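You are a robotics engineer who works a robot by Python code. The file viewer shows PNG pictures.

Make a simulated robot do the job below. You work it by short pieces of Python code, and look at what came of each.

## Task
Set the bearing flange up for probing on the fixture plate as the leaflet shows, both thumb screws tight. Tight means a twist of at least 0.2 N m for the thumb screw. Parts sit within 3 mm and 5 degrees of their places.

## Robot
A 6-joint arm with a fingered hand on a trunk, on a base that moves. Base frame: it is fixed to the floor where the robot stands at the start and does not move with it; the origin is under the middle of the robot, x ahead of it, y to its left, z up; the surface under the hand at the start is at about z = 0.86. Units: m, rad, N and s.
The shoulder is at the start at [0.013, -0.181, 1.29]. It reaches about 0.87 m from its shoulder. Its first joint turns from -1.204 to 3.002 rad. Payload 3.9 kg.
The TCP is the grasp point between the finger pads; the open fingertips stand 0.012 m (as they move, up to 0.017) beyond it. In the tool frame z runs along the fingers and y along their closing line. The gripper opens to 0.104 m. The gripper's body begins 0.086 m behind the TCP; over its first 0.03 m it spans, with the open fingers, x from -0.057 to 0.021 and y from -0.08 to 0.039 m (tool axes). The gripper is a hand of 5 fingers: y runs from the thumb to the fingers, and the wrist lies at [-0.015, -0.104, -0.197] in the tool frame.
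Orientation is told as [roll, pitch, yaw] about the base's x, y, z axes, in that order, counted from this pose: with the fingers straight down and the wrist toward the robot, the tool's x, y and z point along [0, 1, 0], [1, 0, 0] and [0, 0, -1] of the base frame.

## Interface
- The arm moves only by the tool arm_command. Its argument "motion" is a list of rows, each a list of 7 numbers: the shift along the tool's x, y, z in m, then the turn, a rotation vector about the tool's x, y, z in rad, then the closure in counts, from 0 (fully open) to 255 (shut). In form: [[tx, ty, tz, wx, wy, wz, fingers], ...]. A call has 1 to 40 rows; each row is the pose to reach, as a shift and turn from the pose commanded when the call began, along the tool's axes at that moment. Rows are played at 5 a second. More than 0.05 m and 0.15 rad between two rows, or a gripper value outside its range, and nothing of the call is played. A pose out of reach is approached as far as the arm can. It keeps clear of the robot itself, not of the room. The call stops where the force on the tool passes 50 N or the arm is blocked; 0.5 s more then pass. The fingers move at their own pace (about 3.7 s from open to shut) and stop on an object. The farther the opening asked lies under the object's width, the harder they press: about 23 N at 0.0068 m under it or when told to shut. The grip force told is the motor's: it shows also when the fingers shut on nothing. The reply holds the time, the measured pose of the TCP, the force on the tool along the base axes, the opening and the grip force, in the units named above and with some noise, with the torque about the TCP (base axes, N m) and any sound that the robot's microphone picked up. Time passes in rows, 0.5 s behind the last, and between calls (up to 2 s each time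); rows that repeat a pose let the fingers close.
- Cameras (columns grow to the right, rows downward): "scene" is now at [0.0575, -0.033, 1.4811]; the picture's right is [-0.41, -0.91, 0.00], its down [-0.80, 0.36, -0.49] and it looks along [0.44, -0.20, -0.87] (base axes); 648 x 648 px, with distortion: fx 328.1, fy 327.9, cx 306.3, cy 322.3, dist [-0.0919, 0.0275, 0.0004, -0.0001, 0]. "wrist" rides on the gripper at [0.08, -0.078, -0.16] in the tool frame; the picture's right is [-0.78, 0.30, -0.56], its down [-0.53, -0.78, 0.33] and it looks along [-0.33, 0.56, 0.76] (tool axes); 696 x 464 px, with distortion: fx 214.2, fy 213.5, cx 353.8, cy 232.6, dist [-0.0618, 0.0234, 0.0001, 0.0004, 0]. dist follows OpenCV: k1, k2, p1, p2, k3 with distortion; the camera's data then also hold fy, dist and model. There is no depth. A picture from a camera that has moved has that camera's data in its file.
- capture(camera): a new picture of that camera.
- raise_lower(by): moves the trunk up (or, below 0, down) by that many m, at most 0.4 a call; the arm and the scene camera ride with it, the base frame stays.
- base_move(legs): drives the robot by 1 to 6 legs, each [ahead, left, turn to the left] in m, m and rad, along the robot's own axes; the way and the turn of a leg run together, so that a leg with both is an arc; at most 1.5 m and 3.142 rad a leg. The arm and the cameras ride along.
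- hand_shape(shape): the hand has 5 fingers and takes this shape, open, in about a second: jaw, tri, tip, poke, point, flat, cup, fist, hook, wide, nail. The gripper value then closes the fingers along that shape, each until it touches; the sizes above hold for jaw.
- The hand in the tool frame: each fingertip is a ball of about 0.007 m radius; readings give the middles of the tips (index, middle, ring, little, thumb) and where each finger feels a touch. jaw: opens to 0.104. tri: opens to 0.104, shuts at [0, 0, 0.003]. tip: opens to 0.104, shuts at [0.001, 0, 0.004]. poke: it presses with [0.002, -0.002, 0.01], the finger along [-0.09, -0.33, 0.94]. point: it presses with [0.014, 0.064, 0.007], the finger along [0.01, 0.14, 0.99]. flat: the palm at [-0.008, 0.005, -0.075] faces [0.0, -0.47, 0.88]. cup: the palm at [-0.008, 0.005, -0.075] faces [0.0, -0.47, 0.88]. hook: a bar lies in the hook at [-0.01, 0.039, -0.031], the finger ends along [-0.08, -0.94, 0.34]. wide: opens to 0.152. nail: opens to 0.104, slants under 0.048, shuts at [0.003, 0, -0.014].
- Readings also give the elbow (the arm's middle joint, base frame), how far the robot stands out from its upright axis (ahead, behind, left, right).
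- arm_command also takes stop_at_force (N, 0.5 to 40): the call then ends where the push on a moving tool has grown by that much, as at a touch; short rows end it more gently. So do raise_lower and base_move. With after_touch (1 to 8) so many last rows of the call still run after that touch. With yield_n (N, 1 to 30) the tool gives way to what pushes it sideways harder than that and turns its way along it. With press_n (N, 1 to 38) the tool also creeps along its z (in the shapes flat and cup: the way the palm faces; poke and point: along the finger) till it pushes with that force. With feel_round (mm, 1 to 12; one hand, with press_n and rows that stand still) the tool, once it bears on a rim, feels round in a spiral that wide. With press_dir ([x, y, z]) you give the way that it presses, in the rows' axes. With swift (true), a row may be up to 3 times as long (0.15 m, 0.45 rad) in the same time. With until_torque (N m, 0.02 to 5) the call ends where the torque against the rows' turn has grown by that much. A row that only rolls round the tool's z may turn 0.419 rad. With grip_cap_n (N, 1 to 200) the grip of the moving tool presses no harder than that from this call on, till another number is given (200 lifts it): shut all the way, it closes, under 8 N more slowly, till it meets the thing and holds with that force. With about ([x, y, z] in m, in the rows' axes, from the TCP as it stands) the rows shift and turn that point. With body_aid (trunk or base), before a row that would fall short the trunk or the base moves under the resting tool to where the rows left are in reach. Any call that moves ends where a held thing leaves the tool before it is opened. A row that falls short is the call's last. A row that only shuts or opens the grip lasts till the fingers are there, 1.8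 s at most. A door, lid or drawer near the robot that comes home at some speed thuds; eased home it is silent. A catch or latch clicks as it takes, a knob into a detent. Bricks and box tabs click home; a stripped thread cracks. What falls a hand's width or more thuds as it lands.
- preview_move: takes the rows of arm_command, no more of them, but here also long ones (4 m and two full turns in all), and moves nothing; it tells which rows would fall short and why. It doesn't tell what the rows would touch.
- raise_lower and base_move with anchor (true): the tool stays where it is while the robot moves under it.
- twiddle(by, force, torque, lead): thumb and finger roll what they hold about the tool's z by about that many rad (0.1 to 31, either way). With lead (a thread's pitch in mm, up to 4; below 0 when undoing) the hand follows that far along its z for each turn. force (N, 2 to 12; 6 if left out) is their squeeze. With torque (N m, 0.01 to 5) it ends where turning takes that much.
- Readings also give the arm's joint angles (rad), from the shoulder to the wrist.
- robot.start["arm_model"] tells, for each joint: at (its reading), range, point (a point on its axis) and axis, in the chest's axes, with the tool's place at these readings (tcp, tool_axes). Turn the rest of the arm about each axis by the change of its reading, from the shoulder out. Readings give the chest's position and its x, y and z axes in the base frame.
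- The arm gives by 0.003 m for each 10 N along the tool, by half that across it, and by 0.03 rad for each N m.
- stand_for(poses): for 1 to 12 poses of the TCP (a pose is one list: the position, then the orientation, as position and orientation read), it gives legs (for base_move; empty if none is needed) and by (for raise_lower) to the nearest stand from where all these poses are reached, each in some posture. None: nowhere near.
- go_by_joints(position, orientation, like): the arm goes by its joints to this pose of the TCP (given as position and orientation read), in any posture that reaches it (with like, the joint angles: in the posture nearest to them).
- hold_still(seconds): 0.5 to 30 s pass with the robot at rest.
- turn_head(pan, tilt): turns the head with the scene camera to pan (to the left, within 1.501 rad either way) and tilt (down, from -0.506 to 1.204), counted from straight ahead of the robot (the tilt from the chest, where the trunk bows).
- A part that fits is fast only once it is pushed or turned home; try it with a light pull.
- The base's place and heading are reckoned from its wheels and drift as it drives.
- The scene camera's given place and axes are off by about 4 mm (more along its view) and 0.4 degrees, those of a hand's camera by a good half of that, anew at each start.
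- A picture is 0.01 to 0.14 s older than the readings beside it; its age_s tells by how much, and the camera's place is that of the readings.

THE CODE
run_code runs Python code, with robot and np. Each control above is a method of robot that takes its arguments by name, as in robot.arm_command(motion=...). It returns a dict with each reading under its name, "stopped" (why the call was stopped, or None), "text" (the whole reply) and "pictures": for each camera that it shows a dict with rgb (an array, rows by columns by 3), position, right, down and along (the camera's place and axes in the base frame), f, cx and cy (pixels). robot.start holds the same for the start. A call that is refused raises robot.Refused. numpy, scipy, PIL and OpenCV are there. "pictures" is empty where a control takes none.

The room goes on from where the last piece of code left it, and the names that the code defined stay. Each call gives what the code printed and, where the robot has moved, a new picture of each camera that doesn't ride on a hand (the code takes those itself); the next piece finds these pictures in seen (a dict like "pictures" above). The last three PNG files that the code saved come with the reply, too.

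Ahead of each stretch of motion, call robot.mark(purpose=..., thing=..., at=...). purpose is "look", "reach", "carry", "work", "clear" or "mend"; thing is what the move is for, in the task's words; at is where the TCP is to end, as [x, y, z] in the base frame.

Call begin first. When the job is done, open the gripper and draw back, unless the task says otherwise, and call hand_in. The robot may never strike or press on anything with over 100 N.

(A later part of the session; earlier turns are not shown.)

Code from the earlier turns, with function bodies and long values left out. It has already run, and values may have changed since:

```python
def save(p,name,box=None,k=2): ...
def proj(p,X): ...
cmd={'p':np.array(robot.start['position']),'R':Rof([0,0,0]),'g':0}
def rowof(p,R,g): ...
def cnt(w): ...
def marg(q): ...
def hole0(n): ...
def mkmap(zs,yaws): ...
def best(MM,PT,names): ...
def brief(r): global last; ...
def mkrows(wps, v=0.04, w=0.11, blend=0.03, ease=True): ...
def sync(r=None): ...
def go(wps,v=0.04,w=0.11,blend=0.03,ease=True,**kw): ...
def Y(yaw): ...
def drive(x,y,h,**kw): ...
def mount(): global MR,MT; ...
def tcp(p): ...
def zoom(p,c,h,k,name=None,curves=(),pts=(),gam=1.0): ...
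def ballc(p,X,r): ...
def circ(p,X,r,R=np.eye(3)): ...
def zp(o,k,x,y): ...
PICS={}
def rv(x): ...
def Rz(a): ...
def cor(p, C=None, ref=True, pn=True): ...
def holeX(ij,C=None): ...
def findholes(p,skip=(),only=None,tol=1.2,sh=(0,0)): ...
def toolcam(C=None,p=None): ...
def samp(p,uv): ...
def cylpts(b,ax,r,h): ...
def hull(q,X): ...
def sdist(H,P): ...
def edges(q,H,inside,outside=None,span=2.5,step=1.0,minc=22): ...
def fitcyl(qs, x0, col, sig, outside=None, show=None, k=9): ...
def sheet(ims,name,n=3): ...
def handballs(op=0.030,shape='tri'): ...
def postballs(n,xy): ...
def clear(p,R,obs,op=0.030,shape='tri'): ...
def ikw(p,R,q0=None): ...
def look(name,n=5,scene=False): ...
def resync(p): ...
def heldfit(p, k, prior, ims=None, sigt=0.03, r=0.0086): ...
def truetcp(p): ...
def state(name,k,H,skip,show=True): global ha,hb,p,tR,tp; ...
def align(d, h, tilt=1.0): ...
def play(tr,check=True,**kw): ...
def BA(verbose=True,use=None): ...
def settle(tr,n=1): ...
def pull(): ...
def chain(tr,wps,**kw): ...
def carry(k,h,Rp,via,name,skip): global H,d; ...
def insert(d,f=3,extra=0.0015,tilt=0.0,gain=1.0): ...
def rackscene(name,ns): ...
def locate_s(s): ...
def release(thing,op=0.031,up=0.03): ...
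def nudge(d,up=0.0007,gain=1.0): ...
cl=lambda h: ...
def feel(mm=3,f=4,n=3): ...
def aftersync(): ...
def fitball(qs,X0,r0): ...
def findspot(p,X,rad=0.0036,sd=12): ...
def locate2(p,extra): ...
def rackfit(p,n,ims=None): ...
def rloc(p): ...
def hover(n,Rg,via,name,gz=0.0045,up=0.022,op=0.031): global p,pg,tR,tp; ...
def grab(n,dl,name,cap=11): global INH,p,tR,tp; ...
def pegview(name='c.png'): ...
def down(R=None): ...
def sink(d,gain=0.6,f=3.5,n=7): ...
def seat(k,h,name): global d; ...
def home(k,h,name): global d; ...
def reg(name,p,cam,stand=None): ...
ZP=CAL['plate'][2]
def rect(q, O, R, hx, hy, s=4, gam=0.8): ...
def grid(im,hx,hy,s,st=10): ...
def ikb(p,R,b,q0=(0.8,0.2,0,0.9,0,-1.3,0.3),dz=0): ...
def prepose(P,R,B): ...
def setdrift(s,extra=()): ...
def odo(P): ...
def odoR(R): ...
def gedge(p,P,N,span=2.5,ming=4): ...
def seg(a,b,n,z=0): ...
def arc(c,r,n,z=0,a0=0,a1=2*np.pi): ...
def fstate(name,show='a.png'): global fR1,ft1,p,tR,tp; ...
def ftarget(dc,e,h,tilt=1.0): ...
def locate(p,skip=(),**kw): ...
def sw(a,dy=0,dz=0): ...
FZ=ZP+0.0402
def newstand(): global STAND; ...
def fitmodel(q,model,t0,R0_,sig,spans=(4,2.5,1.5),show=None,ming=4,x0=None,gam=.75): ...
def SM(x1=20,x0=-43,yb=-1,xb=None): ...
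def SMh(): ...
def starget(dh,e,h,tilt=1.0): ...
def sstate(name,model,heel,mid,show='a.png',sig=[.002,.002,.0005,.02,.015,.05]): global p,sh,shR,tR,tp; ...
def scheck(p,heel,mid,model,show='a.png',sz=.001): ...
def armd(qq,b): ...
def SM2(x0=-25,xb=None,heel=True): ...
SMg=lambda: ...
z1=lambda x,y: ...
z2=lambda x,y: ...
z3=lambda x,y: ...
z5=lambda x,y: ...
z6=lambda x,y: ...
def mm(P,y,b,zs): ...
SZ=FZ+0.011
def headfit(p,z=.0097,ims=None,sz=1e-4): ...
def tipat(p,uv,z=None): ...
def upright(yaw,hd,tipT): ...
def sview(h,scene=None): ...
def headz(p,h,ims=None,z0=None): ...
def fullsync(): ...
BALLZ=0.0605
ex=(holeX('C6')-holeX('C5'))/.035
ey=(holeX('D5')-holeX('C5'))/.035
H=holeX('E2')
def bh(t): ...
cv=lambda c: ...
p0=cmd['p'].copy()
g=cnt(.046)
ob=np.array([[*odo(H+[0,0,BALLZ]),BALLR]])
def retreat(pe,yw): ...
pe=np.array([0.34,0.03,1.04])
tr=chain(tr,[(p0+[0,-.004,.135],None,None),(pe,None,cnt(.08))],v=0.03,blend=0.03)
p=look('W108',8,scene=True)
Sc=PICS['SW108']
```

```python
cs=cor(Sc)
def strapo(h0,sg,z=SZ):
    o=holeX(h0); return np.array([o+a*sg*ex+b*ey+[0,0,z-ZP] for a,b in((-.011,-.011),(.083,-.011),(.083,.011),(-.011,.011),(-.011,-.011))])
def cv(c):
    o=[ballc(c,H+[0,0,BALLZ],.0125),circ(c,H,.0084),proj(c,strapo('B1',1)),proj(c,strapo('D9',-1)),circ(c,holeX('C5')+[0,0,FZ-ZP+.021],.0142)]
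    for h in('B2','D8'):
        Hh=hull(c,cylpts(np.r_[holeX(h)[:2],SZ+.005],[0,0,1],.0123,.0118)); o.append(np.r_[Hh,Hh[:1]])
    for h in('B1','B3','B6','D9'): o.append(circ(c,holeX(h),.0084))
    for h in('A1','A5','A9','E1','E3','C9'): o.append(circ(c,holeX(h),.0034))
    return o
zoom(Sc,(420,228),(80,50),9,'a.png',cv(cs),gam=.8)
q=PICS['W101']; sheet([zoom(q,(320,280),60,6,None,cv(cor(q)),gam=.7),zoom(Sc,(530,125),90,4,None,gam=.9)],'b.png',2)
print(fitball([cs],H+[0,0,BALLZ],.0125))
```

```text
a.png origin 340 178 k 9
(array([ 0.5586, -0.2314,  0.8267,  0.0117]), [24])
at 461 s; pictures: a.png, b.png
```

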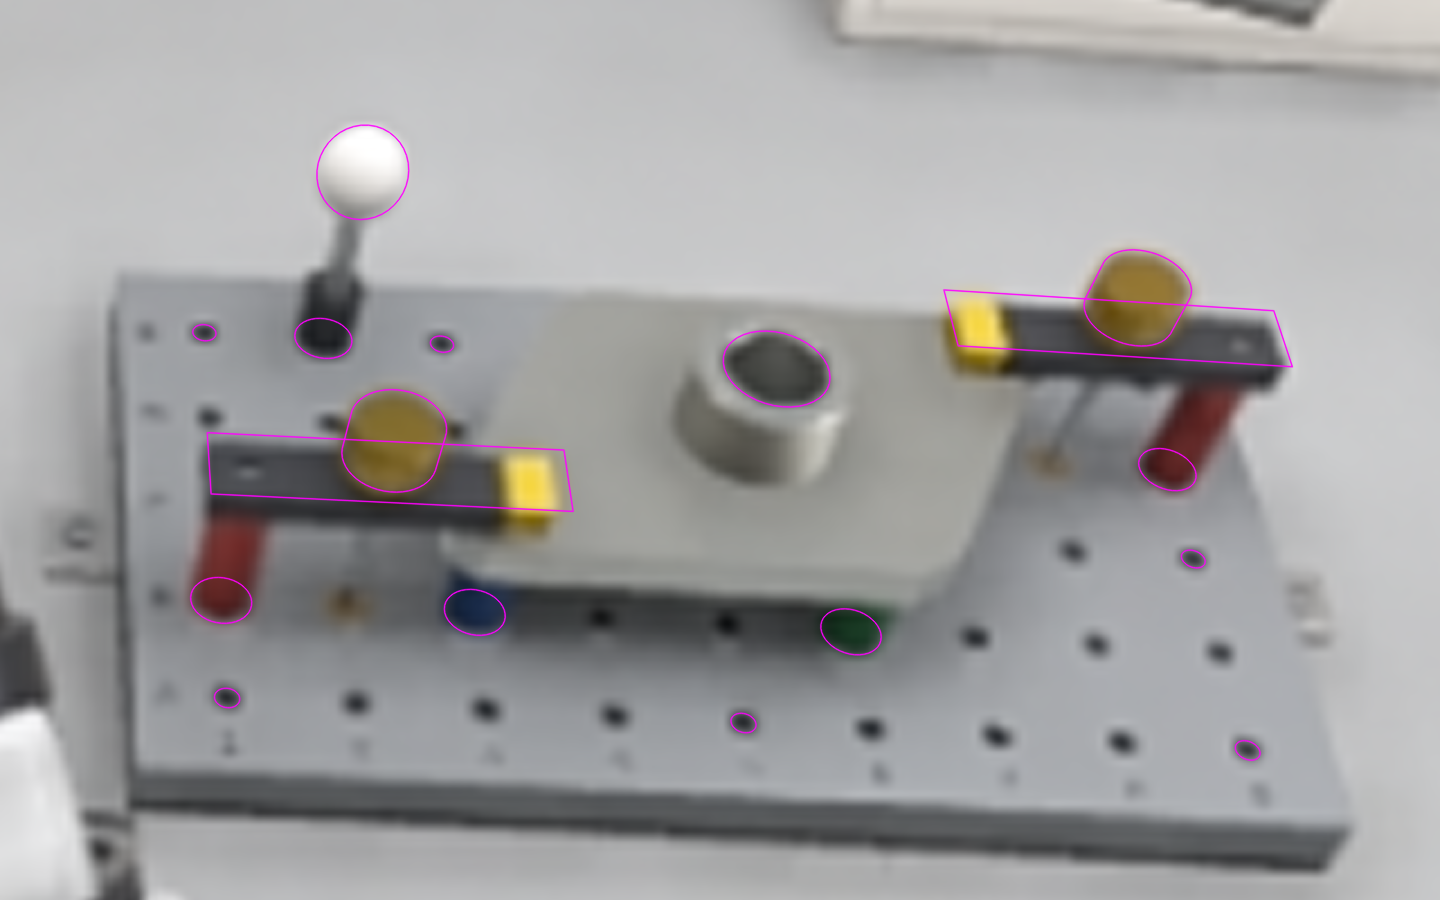

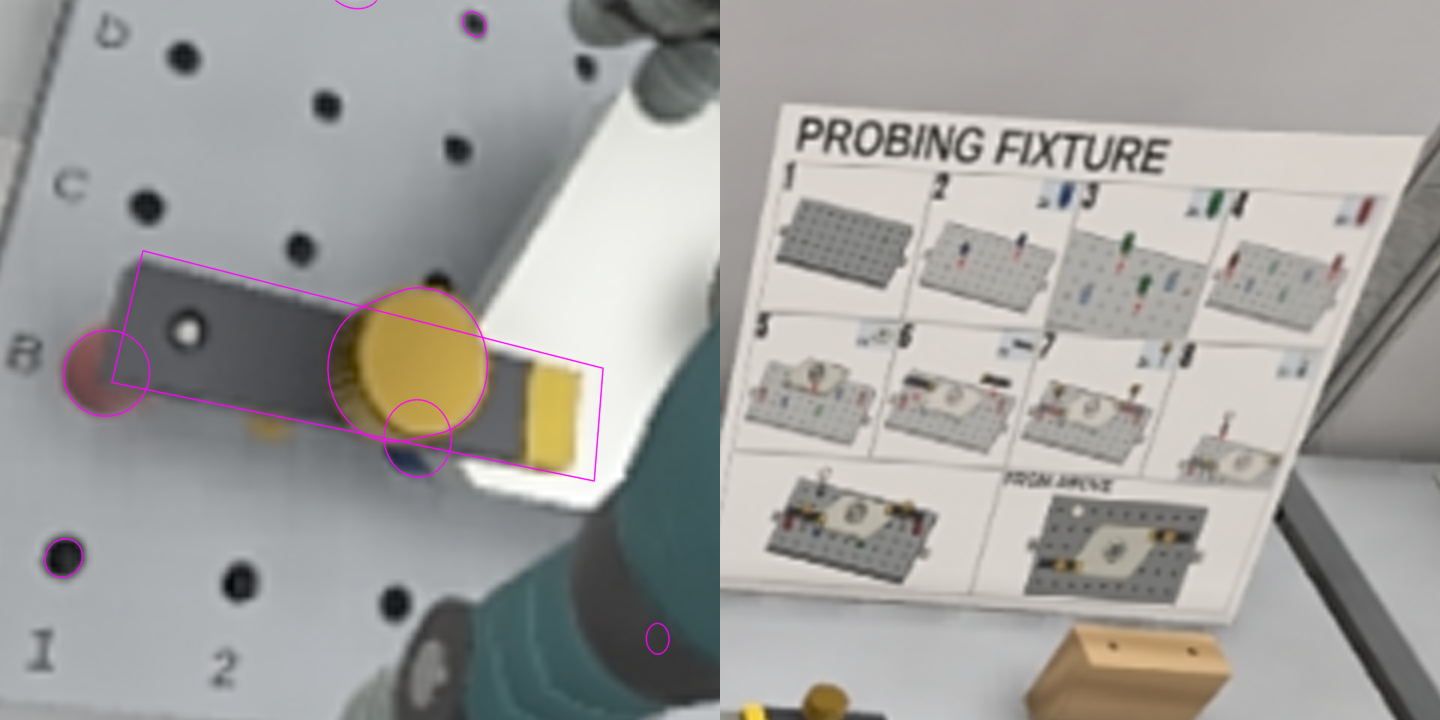

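Request:
hand_in()

```text
Handed in.
```

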